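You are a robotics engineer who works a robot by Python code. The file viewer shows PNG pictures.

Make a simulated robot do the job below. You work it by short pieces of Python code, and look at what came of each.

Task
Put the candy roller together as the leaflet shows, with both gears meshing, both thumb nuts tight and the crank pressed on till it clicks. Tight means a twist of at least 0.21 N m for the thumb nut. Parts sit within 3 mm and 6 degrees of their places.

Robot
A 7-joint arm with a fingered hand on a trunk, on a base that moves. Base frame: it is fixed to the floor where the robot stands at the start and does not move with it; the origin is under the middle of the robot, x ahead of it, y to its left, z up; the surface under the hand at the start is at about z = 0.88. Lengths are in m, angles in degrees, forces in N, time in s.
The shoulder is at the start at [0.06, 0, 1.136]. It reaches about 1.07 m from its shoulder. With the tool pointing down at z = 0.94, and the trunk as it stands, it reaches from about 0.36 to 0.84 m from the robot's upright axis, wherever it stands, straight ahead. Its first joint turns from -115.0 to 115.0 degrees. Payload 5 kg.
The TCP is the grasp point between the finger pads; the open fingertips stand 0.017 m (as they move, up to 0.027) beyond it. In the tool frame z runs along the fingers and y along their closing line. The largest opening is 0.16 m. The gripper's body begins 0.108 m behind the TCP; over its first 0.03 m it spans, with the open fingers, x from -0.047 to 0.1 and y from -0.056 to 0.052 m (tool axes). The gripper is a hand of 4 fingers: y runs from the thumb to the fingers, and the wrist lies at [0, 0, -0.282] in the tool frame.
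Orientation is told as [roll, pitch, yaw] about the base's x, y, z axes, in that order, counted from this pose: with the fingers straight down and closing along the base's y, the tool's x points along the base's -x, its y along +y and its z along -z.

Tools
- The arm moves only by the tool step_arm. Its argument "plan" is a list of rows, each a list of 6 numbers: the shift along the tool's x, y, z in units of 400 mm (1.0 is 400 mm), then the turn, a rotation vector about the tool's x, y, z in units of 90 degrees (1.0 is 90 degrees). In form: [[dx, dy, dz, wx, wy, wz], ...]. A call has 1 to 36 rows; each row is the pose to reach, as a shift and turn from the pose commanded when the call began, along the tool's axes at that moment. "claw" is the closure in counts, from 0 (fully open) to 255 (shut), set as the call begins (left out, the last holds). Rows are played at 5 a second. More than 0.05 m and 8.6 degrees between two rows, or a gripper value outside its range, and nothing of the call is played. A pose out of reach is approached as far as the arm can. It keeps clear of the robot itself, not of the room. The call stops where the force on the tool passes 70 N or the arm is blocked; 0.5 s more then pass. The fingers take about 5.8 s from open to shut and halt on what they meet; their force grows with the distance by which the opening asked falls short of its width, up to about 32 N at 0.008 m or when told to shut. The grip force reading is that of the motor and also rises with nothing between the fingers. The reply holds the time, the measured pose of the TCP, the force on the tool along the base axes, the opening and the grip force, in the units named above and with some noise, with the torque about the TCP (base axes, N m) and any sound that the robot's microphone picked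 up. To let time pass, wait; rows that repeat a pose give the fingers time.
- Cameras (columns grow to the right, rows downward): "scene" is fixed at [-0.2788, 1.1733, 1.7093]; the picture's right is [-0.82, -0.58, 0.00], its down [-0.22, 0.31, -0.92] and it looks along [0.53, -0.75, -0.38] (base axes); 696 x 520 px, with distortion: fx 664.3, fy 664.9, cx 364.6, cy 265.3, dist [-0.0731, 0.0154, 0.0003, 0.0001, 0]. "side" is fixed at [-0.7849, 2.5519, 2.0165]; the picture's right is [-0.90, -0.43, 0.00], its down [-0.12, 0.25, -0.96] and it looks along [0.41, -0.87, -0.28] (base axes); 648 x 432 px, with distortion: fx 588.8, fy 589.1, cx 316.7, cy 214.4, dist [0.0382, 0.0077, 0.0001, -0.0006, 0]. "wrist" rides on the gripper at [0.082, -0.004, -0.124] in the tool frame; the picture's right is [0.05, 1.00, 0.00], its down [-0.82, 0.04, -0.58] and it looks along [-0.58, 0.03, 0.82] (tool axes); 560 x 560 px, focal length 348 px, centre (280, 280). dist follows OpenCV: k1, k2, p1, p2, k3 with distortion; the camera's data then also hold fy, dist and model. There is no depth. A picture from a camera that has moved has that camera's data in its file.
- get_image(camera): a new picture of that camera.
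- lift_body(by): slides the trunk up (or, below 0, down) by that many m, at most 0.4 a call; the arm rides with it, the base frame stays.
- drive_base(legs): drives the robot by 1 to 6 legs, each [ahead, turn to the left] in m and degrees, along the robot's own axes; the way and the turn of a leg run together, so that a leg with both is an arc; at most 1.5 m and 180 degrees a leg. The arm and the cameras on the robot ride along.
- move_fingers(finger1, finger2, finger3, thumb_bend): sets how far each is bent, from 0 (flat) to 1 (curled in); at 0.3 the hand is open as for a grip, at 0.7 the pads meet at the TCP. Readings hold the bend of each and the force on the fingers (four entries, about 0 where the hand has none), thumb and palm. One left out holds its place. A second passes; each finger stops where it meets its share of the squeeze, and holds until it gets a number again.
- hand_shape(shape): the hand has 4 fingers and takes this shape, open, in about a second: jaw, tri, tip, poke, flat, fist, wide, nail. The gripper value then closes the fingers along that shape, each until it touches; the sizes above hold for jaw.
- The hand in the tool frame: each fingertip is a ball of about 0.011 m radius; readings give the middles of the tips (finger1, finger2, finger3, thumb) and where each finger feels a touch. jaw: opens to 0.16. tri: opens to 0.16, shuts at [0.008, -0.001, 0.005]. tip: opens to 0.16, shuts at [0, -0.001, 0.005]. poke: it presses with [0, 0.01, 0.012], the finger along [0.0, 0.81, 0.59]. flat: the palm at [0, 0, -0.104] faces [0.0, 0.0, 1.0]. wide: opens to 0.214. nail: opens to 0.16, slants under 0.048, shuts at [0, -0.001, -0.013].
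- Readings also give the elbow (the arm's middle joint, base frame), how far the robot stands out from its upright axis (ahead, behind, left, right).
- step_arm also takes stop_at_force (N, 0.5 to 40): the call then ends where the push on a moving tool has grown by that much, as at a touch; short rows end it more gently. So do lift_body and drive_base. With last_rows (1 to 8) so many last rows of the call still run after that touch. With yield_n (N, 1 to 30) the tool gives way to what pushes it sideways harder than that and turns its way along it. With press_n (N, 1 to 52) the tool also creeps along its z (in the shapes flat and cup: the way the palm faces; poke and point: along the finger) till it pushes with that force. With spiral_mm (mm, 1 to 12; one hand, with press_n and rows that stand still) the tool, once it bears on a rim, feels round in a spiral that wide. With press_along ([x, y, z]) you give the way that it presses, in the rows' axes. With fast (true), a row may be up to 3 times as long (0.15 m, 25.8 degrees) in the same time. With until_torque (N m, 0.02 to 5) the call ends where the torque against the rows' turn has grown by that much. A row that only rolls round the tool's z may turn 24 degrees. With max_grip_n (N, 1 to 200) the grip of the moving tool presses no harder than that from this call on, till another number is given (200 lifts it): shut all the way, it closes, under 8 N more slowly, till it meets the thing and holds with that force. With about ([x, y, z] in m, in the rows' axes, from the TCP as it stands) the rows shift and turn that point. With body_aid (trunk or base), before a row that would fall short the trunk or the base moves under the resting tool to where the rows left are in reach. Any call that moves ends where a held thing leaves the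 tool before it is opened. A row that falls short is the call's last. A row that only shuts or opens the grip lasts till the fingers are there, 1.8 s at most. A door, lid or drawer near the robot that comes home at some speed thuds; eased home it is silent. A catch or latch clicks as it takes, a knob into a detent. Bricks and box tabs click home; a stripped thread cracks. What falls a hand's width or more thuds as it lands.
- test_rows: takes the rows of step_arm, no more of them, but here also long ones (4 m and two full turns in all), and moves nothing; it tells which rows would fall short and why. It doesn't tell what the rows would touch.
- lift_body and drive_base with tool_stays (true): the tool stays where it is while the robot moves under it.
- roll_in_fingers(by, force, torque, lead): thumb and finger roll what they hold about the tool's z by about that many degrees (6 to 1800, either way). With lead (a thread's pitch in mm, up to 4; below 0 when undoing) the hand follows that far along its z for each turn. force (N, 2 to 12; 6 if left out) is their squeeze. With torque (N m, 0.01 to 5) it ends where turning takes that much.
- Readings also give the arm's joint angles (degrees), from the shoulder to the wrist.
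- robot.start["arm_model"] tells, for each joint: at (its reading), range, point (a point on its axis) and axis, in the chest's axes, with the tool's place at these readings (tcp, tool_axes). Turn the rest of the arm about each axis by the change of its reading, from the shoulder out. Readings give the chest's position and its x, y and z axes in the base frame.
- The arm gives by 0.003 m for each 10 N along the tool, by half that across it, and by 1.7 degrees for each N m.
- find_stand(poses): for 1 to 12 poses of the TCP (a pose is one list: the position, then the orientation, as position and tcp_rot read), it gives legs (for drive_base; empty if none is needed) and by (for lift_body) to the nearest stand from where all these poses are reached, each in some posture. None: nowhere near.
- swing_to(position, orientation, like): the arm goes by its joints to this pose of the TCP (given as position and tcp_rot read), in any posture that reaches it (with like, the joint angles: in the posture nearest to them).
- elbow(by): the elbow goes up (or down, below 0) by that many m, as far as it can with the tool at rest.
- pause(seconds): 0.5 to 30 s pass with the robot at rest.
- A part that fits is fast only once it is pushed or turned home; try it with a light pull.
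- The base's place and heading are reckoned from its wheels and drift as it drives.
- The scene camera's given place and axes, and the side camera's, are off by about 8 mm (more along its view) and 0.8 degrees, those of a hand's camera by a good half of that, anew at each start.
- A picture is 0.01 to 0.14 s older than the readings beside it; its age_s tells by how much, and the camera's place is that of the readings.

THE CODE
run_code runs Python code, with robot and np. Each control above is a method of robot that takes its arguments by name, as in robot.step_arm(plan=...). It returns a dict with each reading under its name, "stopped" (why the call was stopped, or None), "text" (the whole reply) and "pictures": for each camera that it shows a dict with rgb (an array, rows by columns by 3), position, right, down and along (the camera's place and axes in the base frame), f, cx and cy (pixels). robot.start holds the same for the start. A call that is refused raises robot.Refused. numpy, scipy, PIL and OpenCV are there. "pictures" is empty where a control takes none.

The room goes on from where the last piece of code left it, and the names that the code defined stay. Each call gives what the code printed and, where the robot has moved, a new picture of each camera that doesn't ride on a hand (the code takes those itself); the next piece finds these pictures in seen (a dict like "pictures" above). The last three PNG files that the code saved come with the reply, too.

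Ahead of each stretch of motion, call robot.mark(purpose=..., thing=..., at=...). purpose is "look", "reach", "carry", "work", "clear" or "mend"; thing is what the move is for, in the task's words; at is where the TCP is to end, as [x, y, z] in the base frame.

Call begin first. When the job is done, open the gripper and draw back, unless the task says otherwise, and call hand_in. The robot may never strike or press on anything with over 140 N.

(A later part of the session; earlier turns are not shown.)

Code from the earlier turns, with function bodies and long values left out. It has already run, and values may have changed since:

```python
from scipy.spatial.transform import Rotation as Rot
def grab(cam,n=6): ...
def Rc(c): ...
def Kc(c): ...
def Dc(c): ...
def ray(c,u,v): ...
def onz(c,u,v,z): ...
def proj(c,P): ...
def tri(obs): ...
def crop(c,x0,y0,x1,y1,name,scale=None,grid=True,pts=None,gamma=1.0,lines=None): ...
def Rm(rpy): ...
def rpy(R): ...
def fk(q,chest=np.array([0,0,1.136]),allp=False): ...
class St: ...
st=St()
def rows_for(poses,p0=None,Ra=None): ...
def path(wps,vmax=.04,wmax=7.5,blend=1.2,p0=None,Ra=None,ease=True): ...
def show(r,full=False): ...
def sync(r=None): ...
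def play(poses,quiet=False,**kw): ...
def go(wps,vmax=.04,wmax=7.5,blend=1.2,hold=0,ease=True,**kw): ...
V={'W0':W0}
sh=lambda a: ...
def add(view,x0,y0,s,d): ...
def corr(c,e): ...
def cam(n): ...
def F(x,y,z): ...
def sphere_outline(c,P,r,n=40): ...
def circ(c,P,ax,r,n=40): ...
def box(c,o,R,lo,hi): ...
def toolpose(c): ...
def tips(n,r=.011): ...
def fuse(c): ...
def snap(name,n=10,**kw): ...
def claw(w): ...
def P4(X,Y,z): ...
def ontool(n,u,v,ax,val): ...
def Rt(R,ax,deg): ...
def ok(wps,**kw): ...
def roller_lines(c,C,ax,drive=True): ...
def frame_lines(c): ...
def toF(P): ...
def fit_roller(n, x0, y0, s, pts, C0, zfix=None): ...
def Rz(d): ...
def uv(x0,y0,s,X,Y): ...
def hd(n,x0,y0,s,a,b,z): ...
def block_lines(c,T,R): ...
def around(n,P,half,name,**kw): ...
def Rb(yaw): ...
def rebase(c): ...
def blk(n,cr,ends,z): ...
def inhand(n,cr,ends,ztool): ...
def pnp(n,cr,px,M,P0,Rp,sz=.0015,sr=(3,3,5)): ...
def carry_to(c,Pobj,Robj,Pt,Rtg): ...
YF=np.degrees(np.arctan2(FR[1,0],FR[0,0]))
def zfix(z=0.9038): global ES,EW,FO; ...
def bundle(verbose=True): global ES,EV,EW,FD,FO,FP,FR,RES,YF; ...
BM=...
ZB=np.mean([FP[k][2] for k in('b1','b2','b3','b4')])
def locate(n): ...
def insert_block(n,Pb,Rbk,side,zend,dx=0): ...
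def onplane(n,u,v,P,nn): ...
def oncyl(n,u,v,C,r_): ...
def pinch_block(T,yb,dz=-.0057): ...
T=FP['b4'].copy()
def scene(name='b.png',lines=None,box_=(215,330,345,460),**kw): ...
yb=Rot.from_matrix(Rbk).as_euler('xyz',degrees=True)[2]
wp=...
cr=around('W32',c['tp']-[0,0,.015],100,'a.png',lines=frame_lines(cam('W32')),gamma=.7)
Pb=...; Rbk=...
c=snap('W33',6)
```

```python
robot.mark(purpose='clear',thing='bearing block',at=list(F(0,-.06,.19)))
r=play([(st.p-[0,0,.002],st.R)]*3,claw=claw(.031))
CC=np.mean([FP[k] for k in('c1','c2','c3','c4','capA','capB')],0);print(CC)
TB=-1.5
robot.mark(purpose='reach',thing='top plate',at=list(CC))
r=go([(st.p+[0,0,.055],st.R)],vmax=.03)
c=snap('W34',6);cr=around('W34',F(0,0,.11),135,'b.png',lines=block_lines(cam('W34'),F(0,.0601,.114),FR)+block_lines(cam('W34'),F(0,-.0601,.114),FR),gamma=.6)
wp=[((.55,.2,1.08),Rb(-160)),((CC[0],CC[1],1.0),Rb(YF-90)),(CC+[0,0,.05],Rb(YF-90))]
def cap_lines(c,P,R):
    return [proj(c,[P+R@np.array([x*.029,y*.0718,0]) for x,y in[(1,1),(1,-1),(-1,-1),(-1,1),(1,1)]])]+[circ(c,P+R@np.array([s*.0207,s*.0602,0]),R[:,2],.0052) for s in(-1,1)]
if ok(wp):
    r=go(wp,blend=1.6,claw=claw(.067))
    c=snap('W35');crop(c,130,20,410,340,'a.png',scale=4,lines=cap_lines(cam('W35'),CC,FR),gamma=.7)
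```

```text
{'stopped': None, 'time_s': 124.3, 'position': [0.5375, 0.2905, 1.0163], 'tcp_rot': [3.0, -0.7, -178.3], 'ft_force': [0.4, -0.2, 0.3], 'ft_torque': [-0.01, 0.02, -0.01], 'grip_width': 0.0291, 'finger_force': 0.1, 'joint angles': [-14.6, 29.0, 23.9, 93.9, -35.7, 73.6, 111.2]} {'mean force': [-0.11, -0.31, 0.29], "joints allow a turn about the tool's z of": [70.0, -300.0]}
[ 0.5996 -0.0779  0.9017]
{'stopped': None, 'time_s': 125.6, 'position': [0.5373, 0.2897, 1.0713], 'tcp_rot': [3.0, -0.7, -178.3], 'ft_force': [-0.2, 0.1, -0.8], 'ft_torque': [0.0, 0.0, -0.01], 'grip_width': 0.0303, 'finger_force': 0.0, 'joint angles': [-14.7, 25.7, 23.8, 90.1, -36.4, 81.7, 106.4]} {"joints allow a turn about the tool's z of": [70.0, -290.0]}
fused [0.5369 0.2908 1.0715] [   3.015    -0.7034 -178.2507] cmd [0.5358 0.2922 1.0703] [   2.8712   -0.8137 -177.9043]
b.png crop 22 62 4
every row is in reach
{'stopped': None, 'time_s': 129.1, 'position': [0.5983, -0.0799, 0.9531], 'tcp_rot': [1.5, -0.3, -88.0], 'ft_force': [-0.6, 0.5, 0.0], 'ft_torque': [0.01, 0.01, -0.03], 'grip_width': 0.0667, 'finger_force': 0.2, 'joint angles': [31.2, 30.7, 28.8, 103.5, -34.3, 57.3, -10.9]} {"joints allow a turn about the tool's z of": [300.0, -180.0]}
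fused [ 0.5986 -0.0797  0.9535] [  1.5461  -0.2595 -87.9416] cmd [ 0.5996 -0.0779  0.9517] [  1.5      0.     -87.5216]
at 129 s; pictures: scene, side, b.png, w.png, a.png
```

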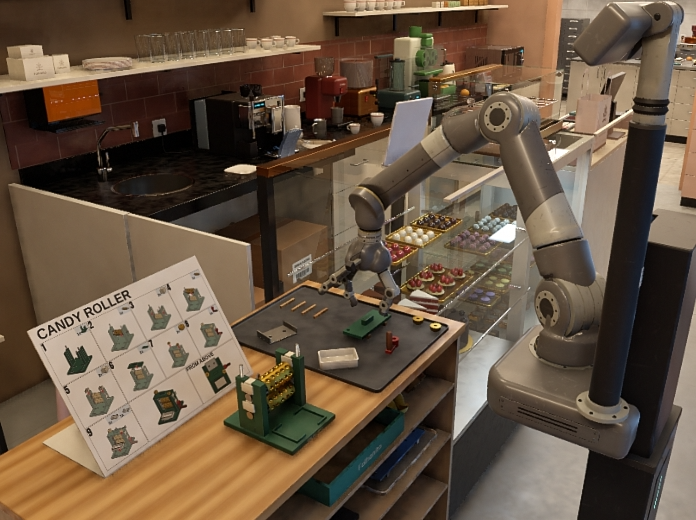

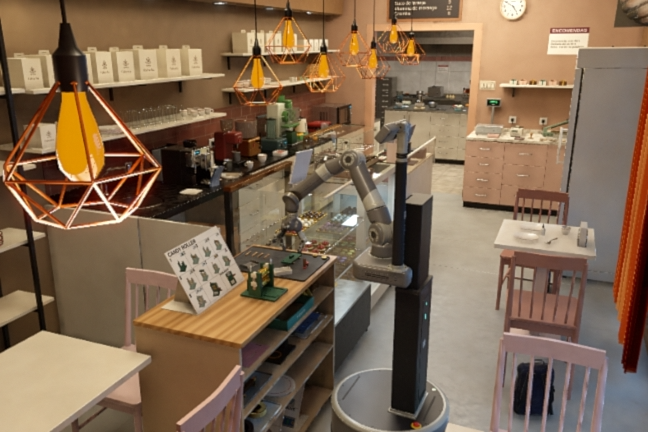

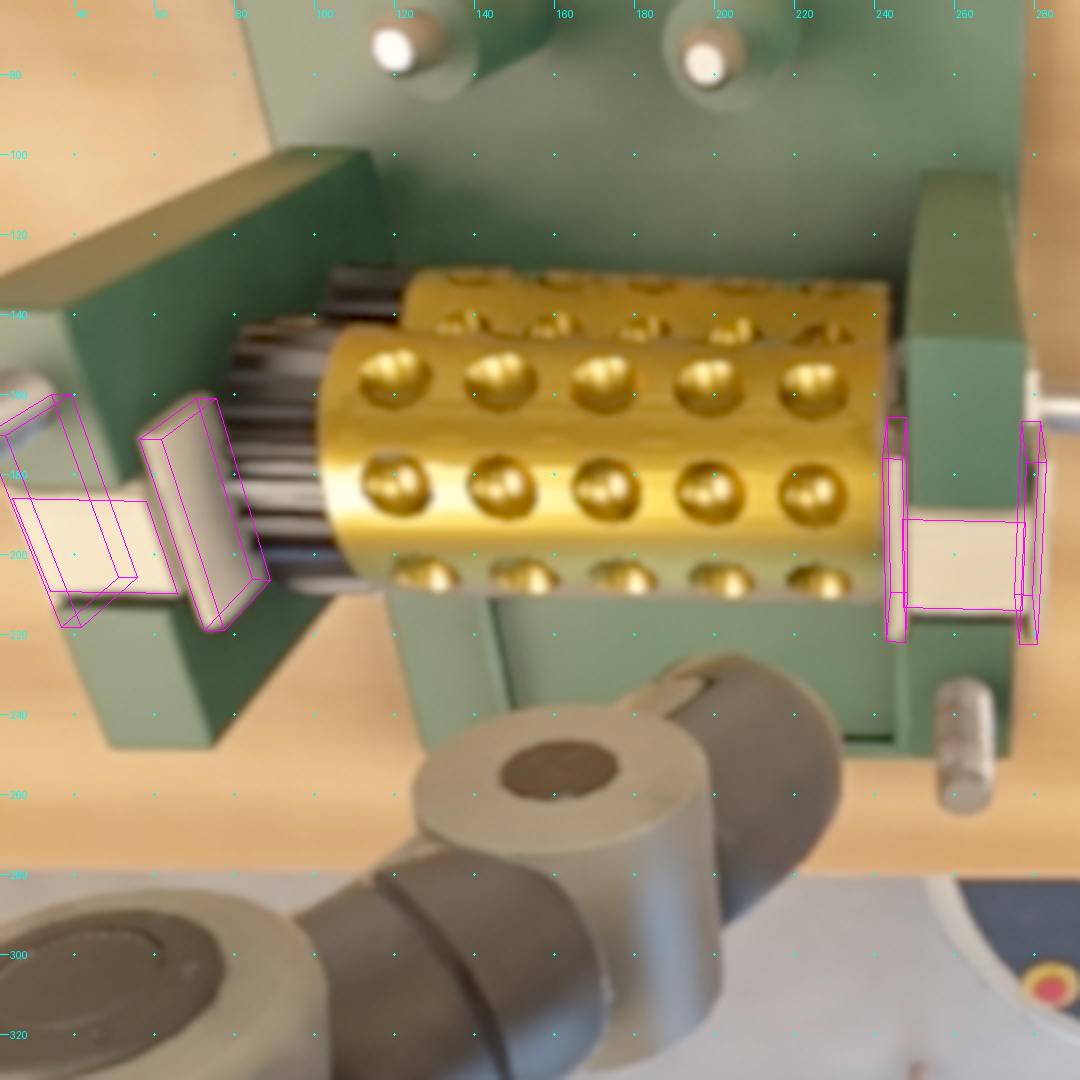

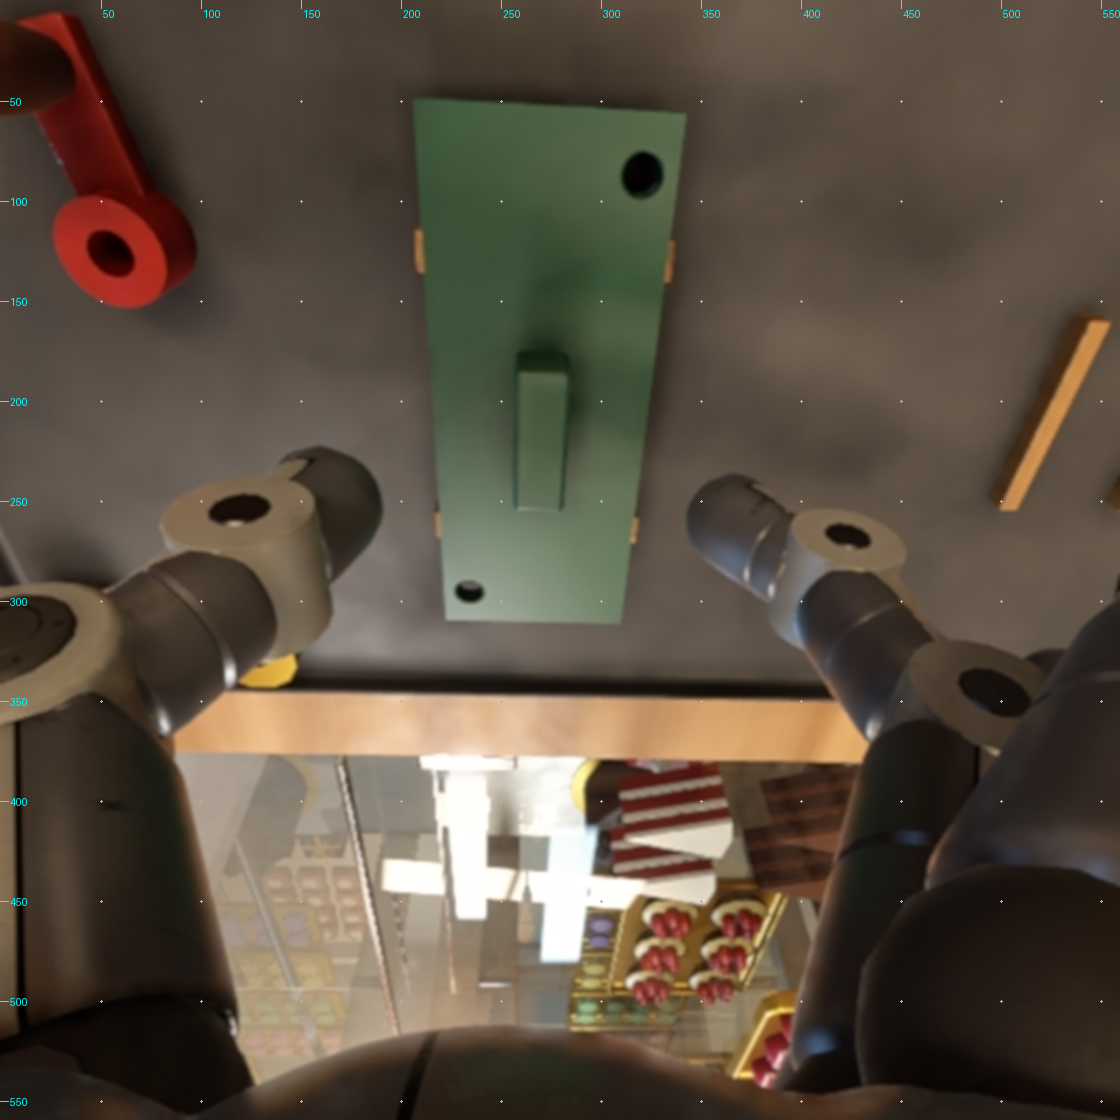

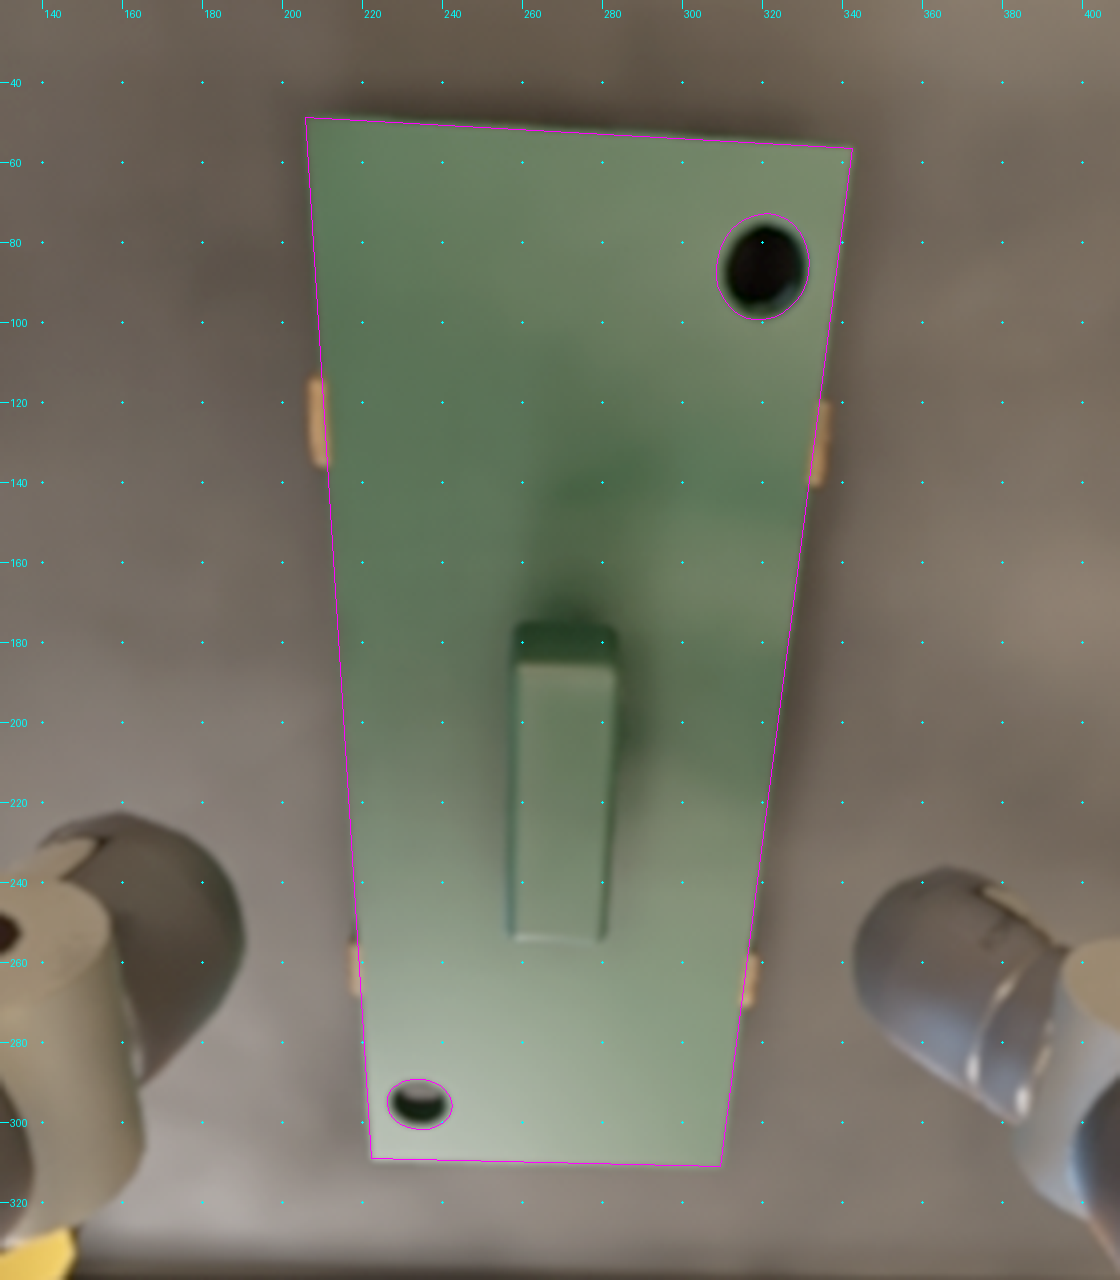

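```python
rebase(V['W35']);print(st.r['fingertips'])
Rg=Rb(YF-90);pg=CC+[0,-.0001,-.0032]-Rg@np.array([0,-.001,.005])
robot.mark(purpose='reach',thing='top plate',at=list(pg))
r=go([(pg+[0,0,.025],Rg),(pg,Rg)],vmax=.011);print(r['finger forces'])
if max(r['finger forces'])<4:
    r=play([(st.p,st.R)],claw=255,max_grip_n=20);print(r['finger forces'],r['fingertips'])
c=snap('W36',6);crop(c,110,30,430,400,'w.png',scale=3,lines=cap_lines(cam('W36'),CC,FR)+tips('W36'),gamma=.7)
```

```text
[[0.0299, 0.1247, -0.0149], [-0.0009, 0.0438, 0.0068], [-0.0298, 0.1219, -0.012], [0.0001, -0.0459, 0.0037]]
{'stopped': None, 'time_s': 130.9, 'position': [0.6004, -0.0788, 0.9046], 'tcp_rot': [1.5, -0.4, -87.5], 'ft_force': [0.8, -0.1, -0.5], 'ft_torque': [-0.04, -0.01, 0.01], 'grip_width': 0.0667, 'finger_force': 0.1, 'joint angles': [29.2, 35.3, 26.6, 104.3, -35.4, 51.2, -7.2]} {"joints allow a turn about the tool's z of": [290.0, -180.0]}
[0.0, 0.1, 0.0, 0.1, 0.1, 0.1]
{'stopped': None, 'time_s': 132.4, 'position': [0.6001, -0.0787, 0.9042], 'tcp_rot': [1.2, 0.1, -87.3], 'ft_force': [-1.2, -1.2, 0.5], 'ft_torque': [0.02, -0.02, -0.02], 'grip_width': 0.0522, 'finger_force': 20.2, 'joint angles': [29.5, 35.5, 26.8, 104.1, -35.1, 51.6, -7.8]} {'mean force': [-0.64, -0.16, -0.04], 'touch': [None, [0.0, 0.0281, 0.0058], None, [-0.0003, -0.0302, 0.0035]], "joints allow a turn about the tool's z of": [290.0, -180.0]}
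[0.0, 17.8, 0.0, 0.0, 18.7, 0.0] [[0.03, 0.1102, -0.0039], [0.0002, 0.0344, 0.0055], [-0.0296, 0.1074, -0.0006], [0.0002, -0.0395, 0.0042]]
fused [ 0.6005 -0.0782  0.9046] [  1.2234   0.1363 -87.4148] cmd [ 0.6005 -0.078   0.9035] [  1.5      0.     -87.5216]
at 132 s; pictures: scene, side, w.png
```

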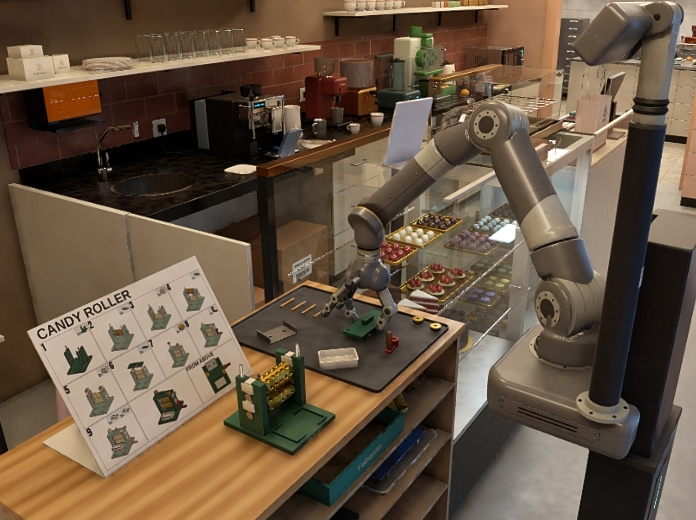

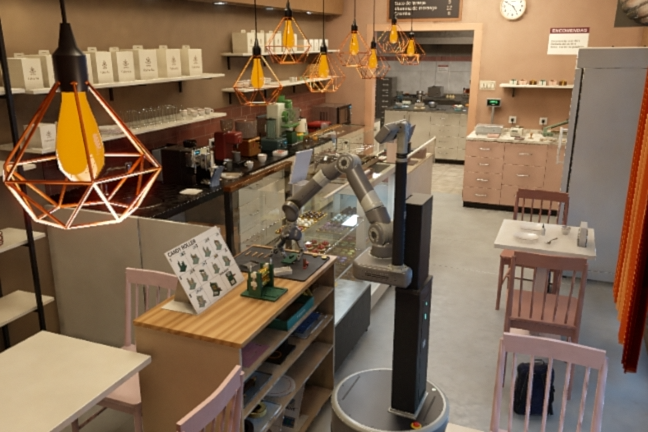

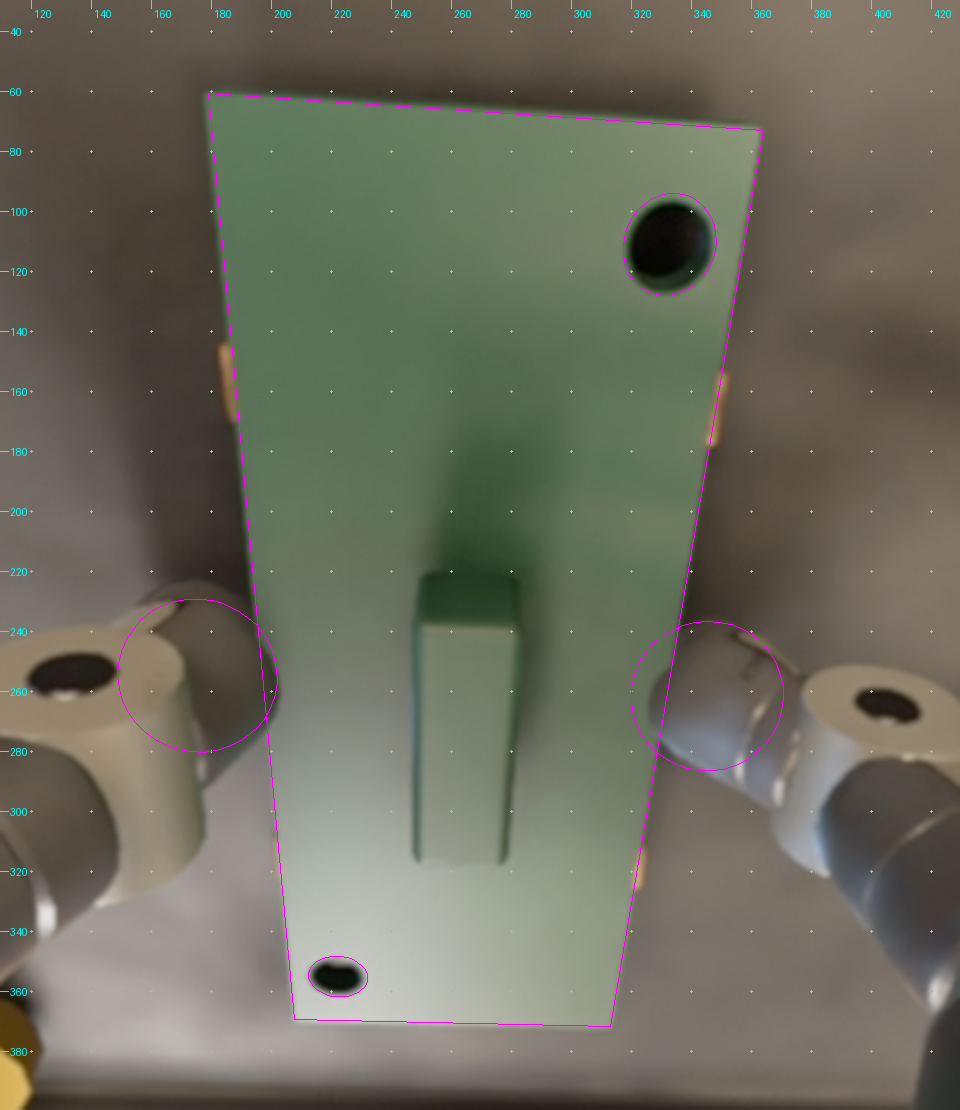

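```python
robot.mark(purpose='carry',thing='top plate',at=list(F(0,0,.125)))
r=go([(st.p+[0,0,.016],st.R)],vmax=.008);print(r['finger forces'],r['fingertips'])
c=snap('W37',3);d=np.abs(c['rgb'][90:135,310:355].astype(float).mean(2)/c['rgb'][90:135,310:355].mean()-V['W36']['rgb'][90:135,310:355].astype(float).mean(2)/V['W36']['rgb'][90:135,310:355].mean()).mean();print(d)
if r['grip_width']>.049 and r['finger_force']>15 and d<.15:
    wp=[(st.p+[0,0,.07],st.R),((.56,.12,1.08),st.R),(F(0,-.01,.2),st.R),(F(0.001,0,.163),st.R)]
    r=go(wp,vmax=.03,blend=1.6,hold=1);print(r['finger forces'],r['fingertips'])
c=snap('W38');crop(c,60,10,420,400,'w.png',scale=4,lines=frame_lines(cam('W38')),gamma=.7)
```

```text
{'stopped': None, 'time_s': 133.5, 'position': [0.6008, -0.0777, 0.9192], 'tcp_rot': [1.3, 0.1, -87.4], 'ft_force': [0.2, -0.2, -4.6], 'ft_torque': [-0.02, -0.01, -0.01], 'grip_width': 0.0518, 'finger_force': 19.8, 'joint angles': [29.9, 34.0, 27.3, 103.8, -34.6, 53.5, -9.1]} {'touch': [None, [-0.0005, 0.0284, 0.0057], None, [0.0, -0.03, 0.0037]], "joints allow a turn about the tool's z of": [300.0, -180.0]}
[0.0, 18.2, 0.1, 0.0, 18.1, 0.0] [[0.0301, 0.0949, 0.0049], [0.0005, 0.036, 0.006], [-0.0297, 0.0953, 0.0047], [0.0002, -0.039, 0.0041]]
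fused [ 0.601  -0.0784  0.9199] [  1.2919   0.0951 -87.4611] cmd [ 0.6005 -0.078   0.9195] [  1.5      0.     -87.5216]
0.21223599963167578
fused [ 0.601  -0.0784  0.9199] [  1.2919   0.0951 -87.4611] cmd [ 0.6005 -0.078   0.9195] [  1.5      0.     -87.5216]
at 134 s; pictures: scene, side, w.png
```

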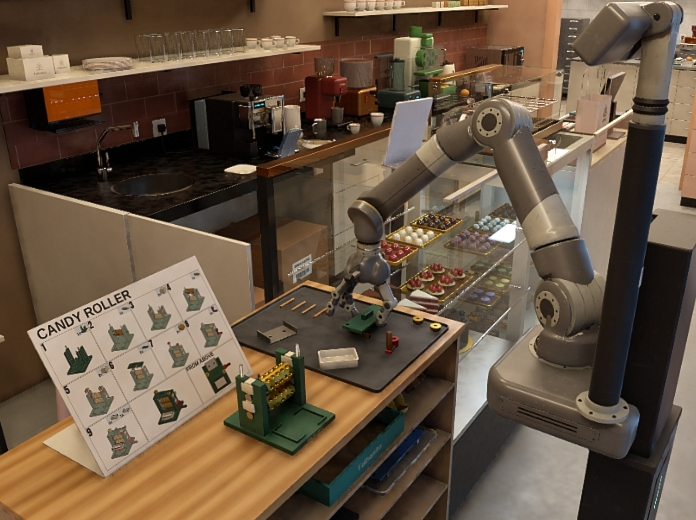

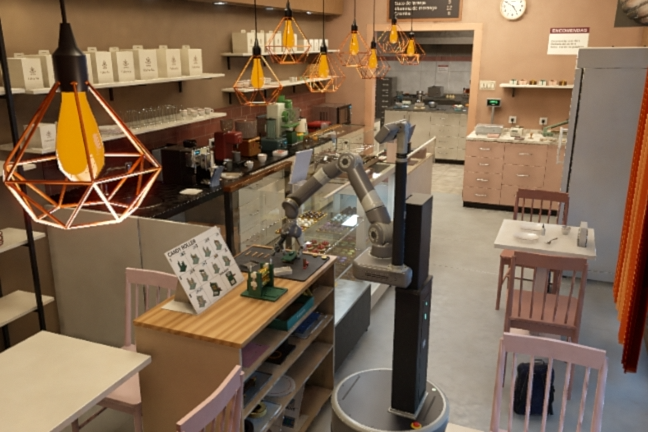

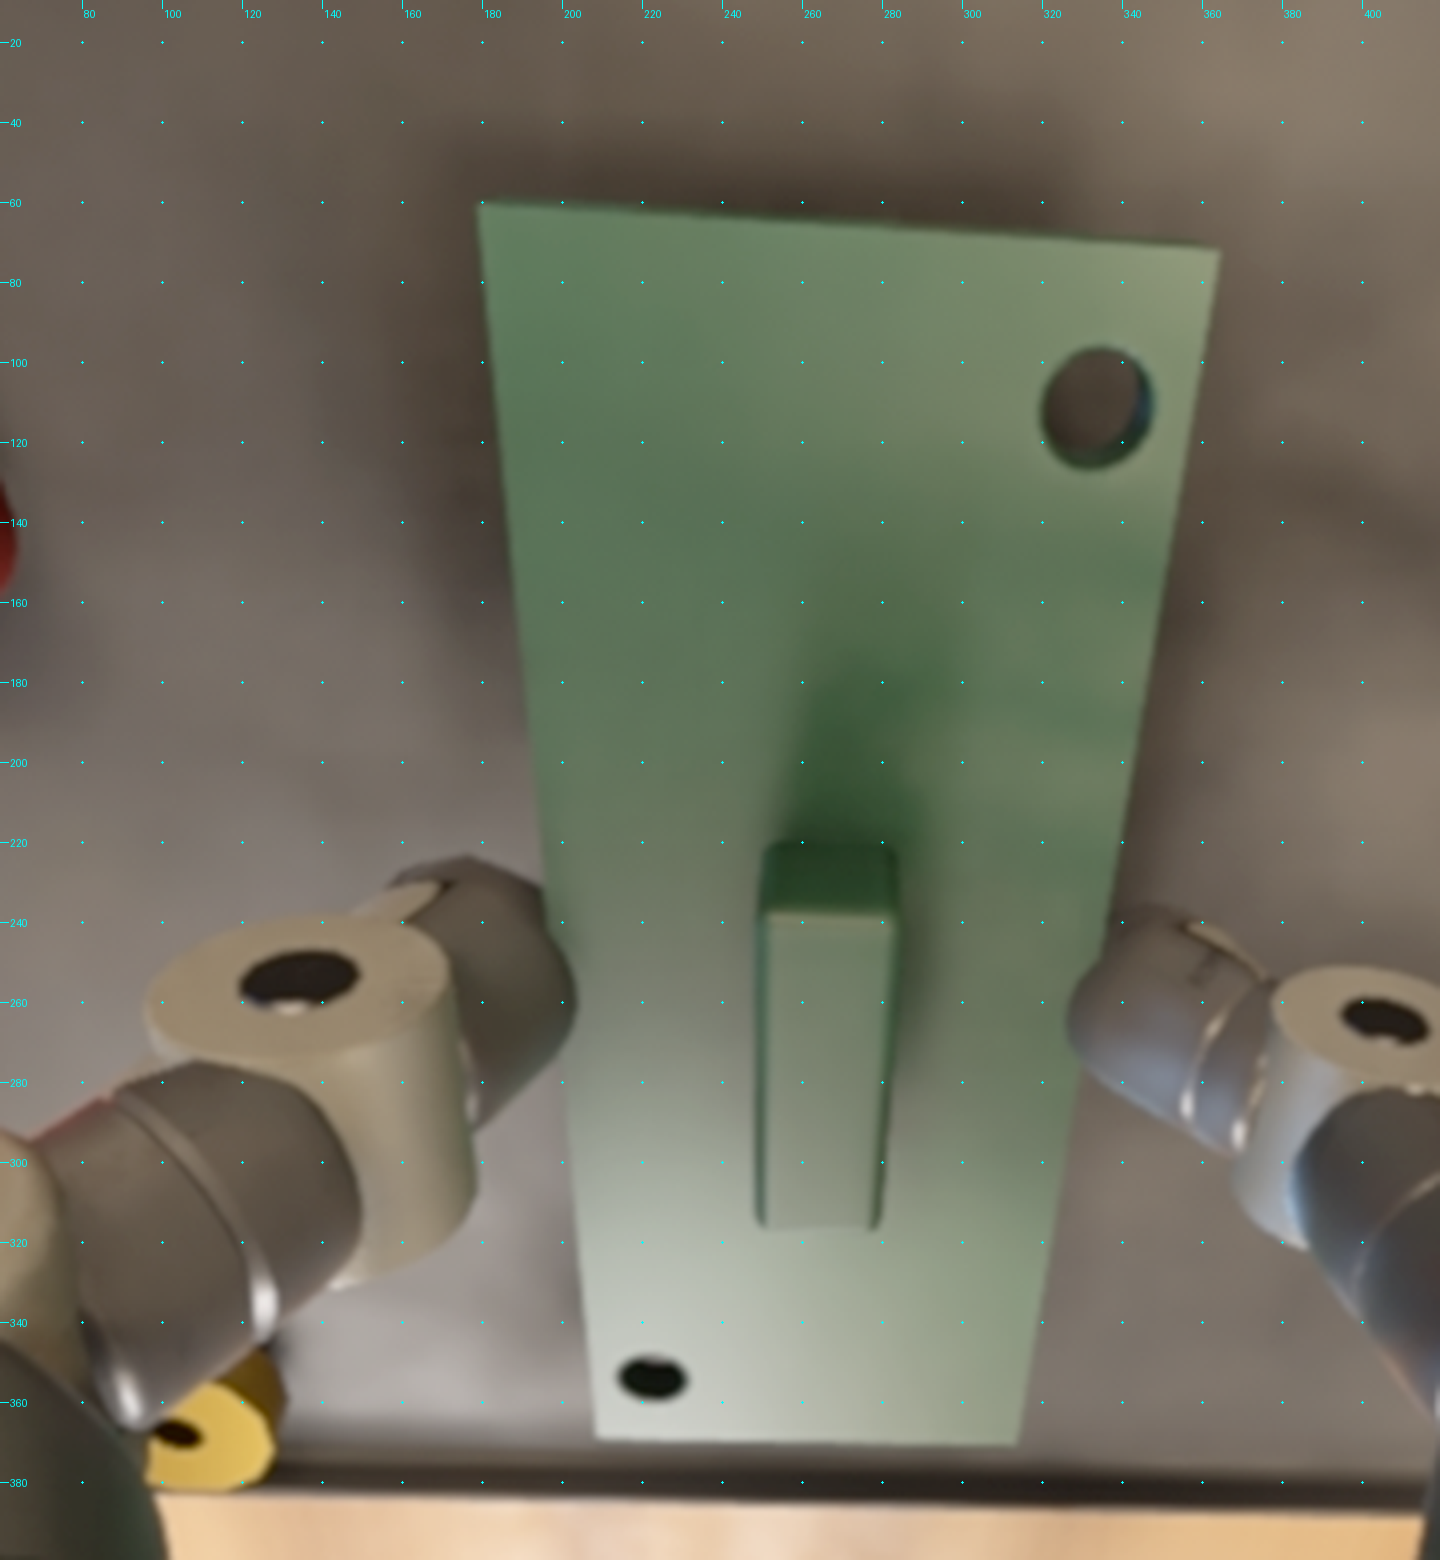

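```python
wp=[(st.p+[0,0,.07],st.R),((.56,.12,1.08),st.R),(F(0,-.01,.2),st.R),(F(0.001,0,.161),st.R)]
r=go(wp,vmax=.03,blend=1.6,hold=1);print(r['finger forces'],r['fingertips'])
c=snap('W39');crop(c,30,10,420,400,'w.png',scale=4,lines=frame_lines(cam('W39')),gamma=.7)
```

```text
{'stopped': None, 'time_s': 138.3, 'position': [0.5339, 0.3532, 1.0545], 'tcp_rot': [1.5, 0.1, -87.5], 'ft_force': [0.6, -0.2, -4.6], 'ft_torque': [-0.02, 0.01, -0.03], 'grip_width': 0.0517, 'finger_force': 19.7, 'joint angles': [-10.3, 31.6, 37.5, 88.0, -43.5, 78.2, 27.4]} {'touch': [None, [0.0005, 0.0276, 0.0054], None, [0.0, -0.03, 0.0038]], "joints allow a turn about the tool's z of": [160.0, -210.0]}
[0.0, 18.1, 0.1, 0.1, 18.2, 0.0] [[0.0301, 0.0949, 0.0049], [0.0005, 0.036, 0.006], [-0.0297, 0.0953, 0.0047], [0.0002, -0.039, 0.0041]]
fused [0.5343 0.3531 1.0549] [  1.5226   0.1339 -87.4949] cmd [0.5345 0.3522 1.0534] [  1.5      0.     -87.5216]
at 138 s; pictures: scene, side, w.png
```

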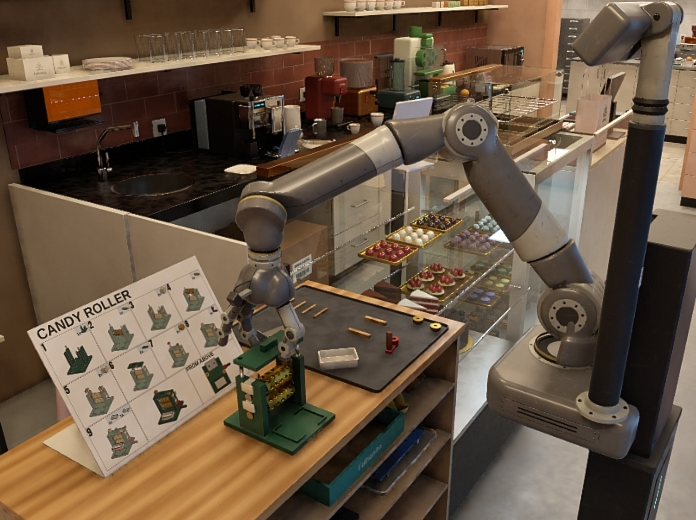

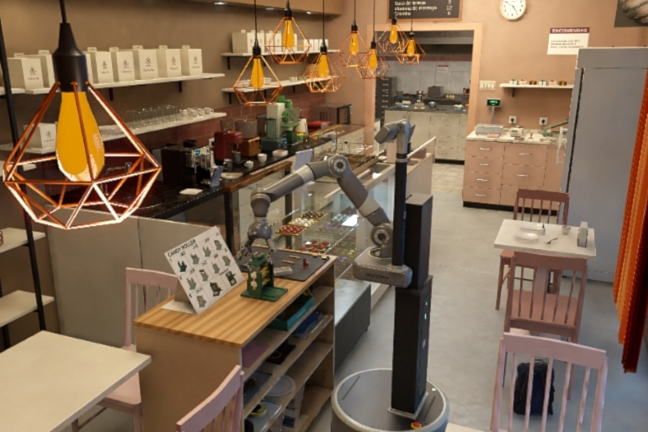

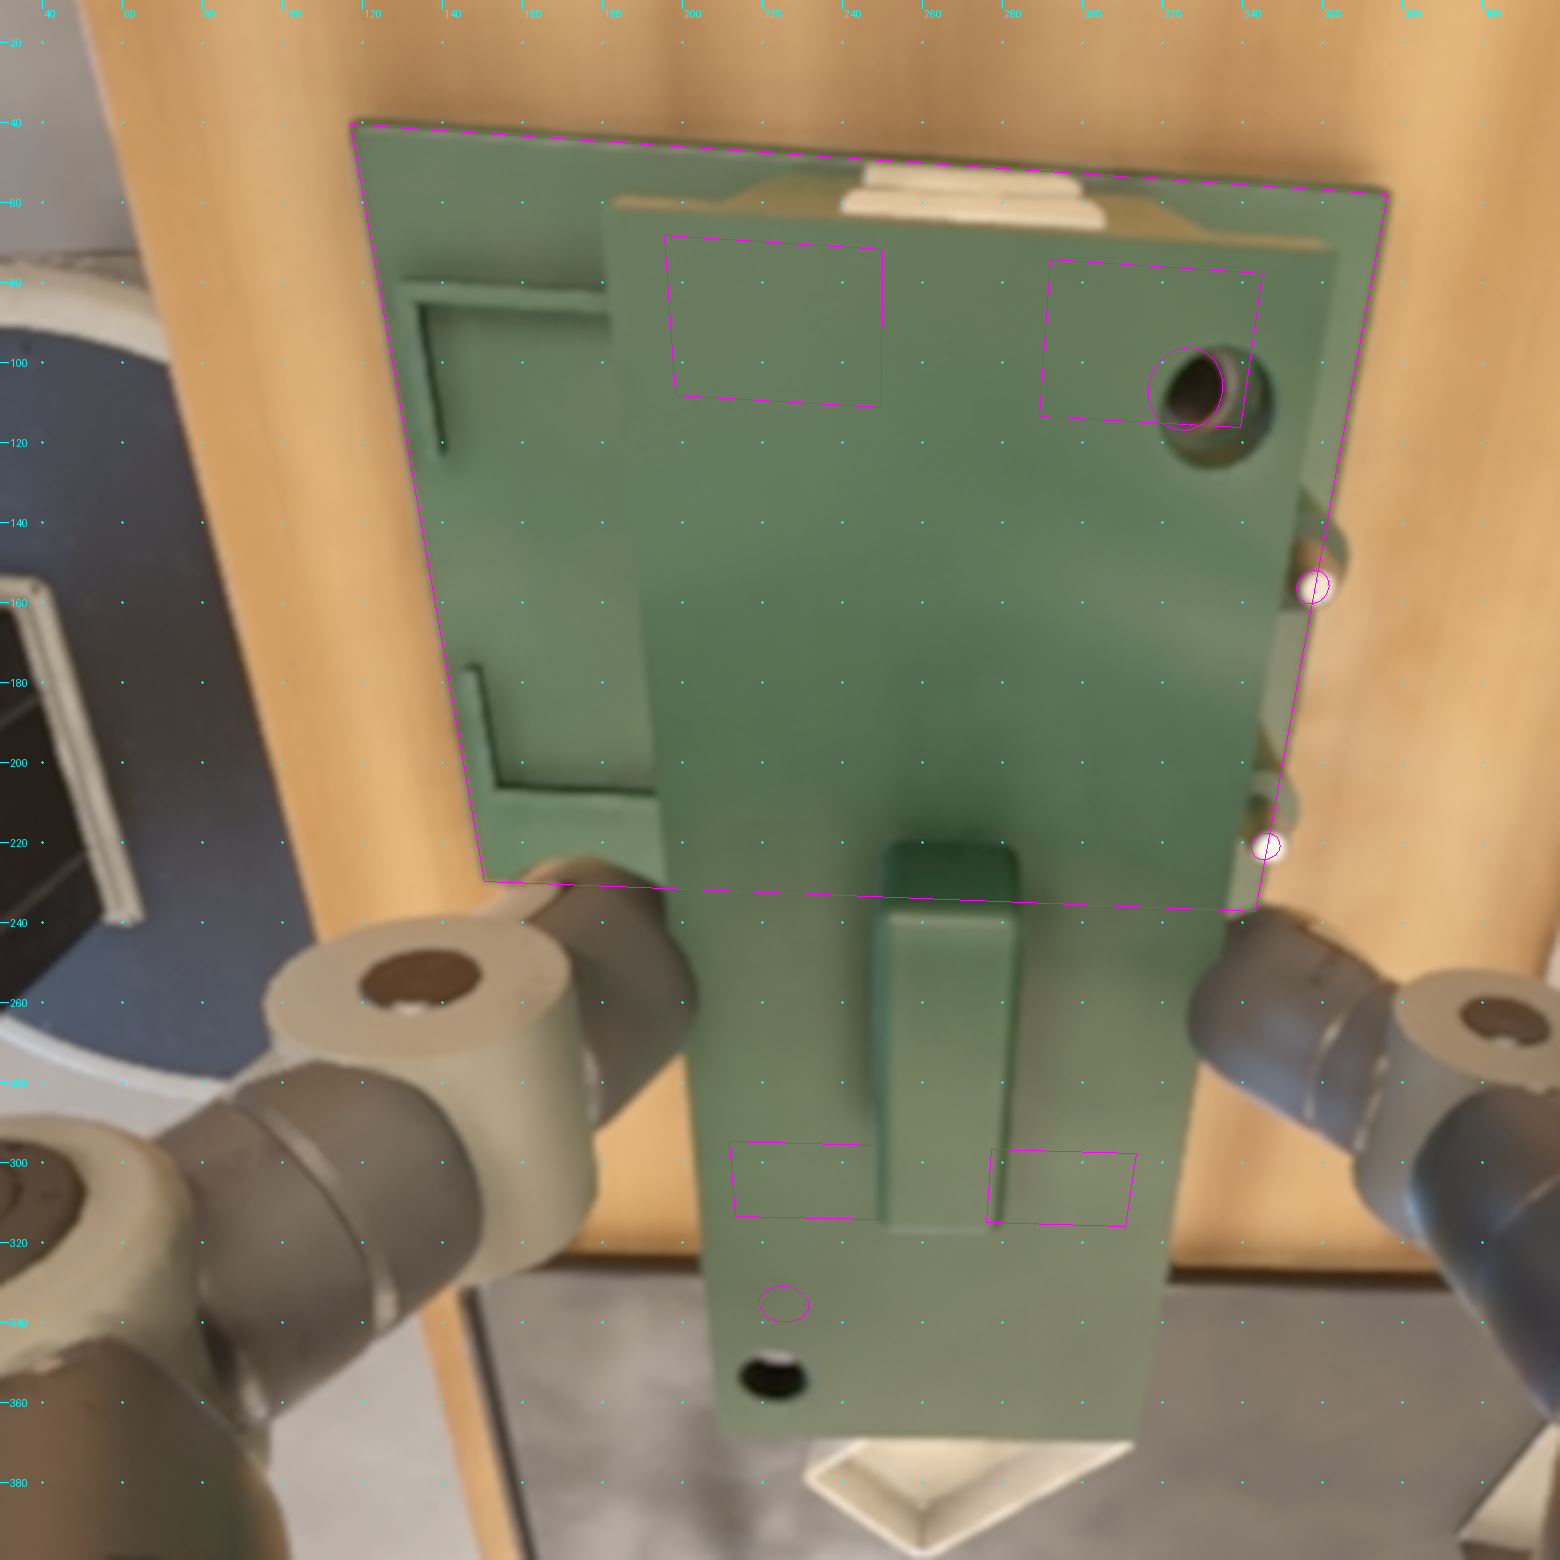

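```python
add('W39',30,10,4,{'xf,yh,0':(349,125),'xb,yh,0':(1391,193),'xf,-yh,0':(484,881),'xb,-yh,0':(1258,911),'px,py,ph':(1316,588),'px,-py,ph':(1268,848),'sx,sy,sh':(1186,386)})
locate('W39')
CM=[[-.0292,.072,0],[.0292,.072,0],[-.0292,-.072,0],[.0292,-.072,0],[.0207,.0602,0],[-.0207,-.0602,0]]
pnp('W35',(130,20,4),[(307,116),(855,148),(371,1159),(722,1168),(764,269),(419,1103)],CM,CC,FR)
Pc,Rcp=pnp('W39',(30,10,4),[(597,206),(1341,252),(716,1438),(1139,1444),(1217,408),(773,1376)],CM,V['W39']['tp']-[0,0,.003],FR,sz=.001)
for m in CM[4:]: print(toF(Pc+Rcp@np.array(m)))
print([toF(onplane('W39',*uv(30,10,4,X,Y),Pc,Rcp[:,2])) for X,Y in[(1217,408),(773,1376)]])
```

```text
locate [ 0.  -0.1  0.7  0.3 -1.  -0.1] rms 0.26 tcp in frame [0.0007 0.0006 0.1619]
pnp rms 0.14 d [ 0.1 -0.1 -0.5] rot [-0.3 -0.4 -0.1] frame [ 0.0476 -0.4327  0.0088] tool [ 0.0018 -0.0002  0.0523]
pnp rms 0.38 d [-0.5  0.1 -0.5] rot [0.4 0.1 0. ] frame [0.0003 0.0008 0.1584] tool [ 0.0001 -0.0005  0.0035]
[0.021  0.061  0.1588]
[-0.0204 -0.0594  0.158 ]
[array([0.0212, 0.061 , 0.1588]), array([-0.0207, -0.0589,  0.158 ])]
at 138 s; pictures: none, as the robot has not moved
```

```python
rebase(V['W39']);p1=st.p+FR@np.array([-.0003,-.0009,0])
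r=go([(p1-[0,0,.003],st.R),(p1-[0,0,.039],st.R)],vmax=.004,blend=0,stop_at_force=4)
print(r['finger forces'],toF(r['position']))
c=snap('W40');crop(c,30,10,420,420,'w.png',scale=3,lines=frame_lines(cam('W40')),gamma=.7)
s=scene()
```

```text
{'stopped': "stopped in row 12: the force on the tool changed by as much as was asked; the commanded pose now lies on the row's line, as far along as the tool got", 'time_s': 141.1, 'position': [0.5337, 0.3518, 1.0202], 'tcp_rot': [1.6, 0.2, -87.6], 'ft_force': [-0.3, 0.2, -4.1], 'ft_torque': [0.01, -0.06, -0.04], 'grip_width': 0.0517, 'finger_force': 19.9, 'joint angles': [-9.6, 33.7, 38.2, 90.7, -44.3, 73.5, 30.9]} {'touch': [None, [-0.0003, 0.0291, 0.0065], None, [0.0003, -0.0289, 0.0039]], "joints allow a turn about the tool's z of": [250.0, -210.0], 'stopped in row 12': "the force on the tool changed by as much as was asked; the commanded pose now lies on the row's line, as far along as the tool got"}
[0.0, 18.7, 0.0, 0.0, 18.7, 0.0] [ 0.0001 -0.0003  0.1278]
fused [0.5337 0.3519 1.0213] [  1.5917   0.1693 -87.5672] cmd [0.5337 0.3518 1.0202] [  1.6   0.2 -87.6]
at 141 s; pictures: scene, side, w.png, b.png
```

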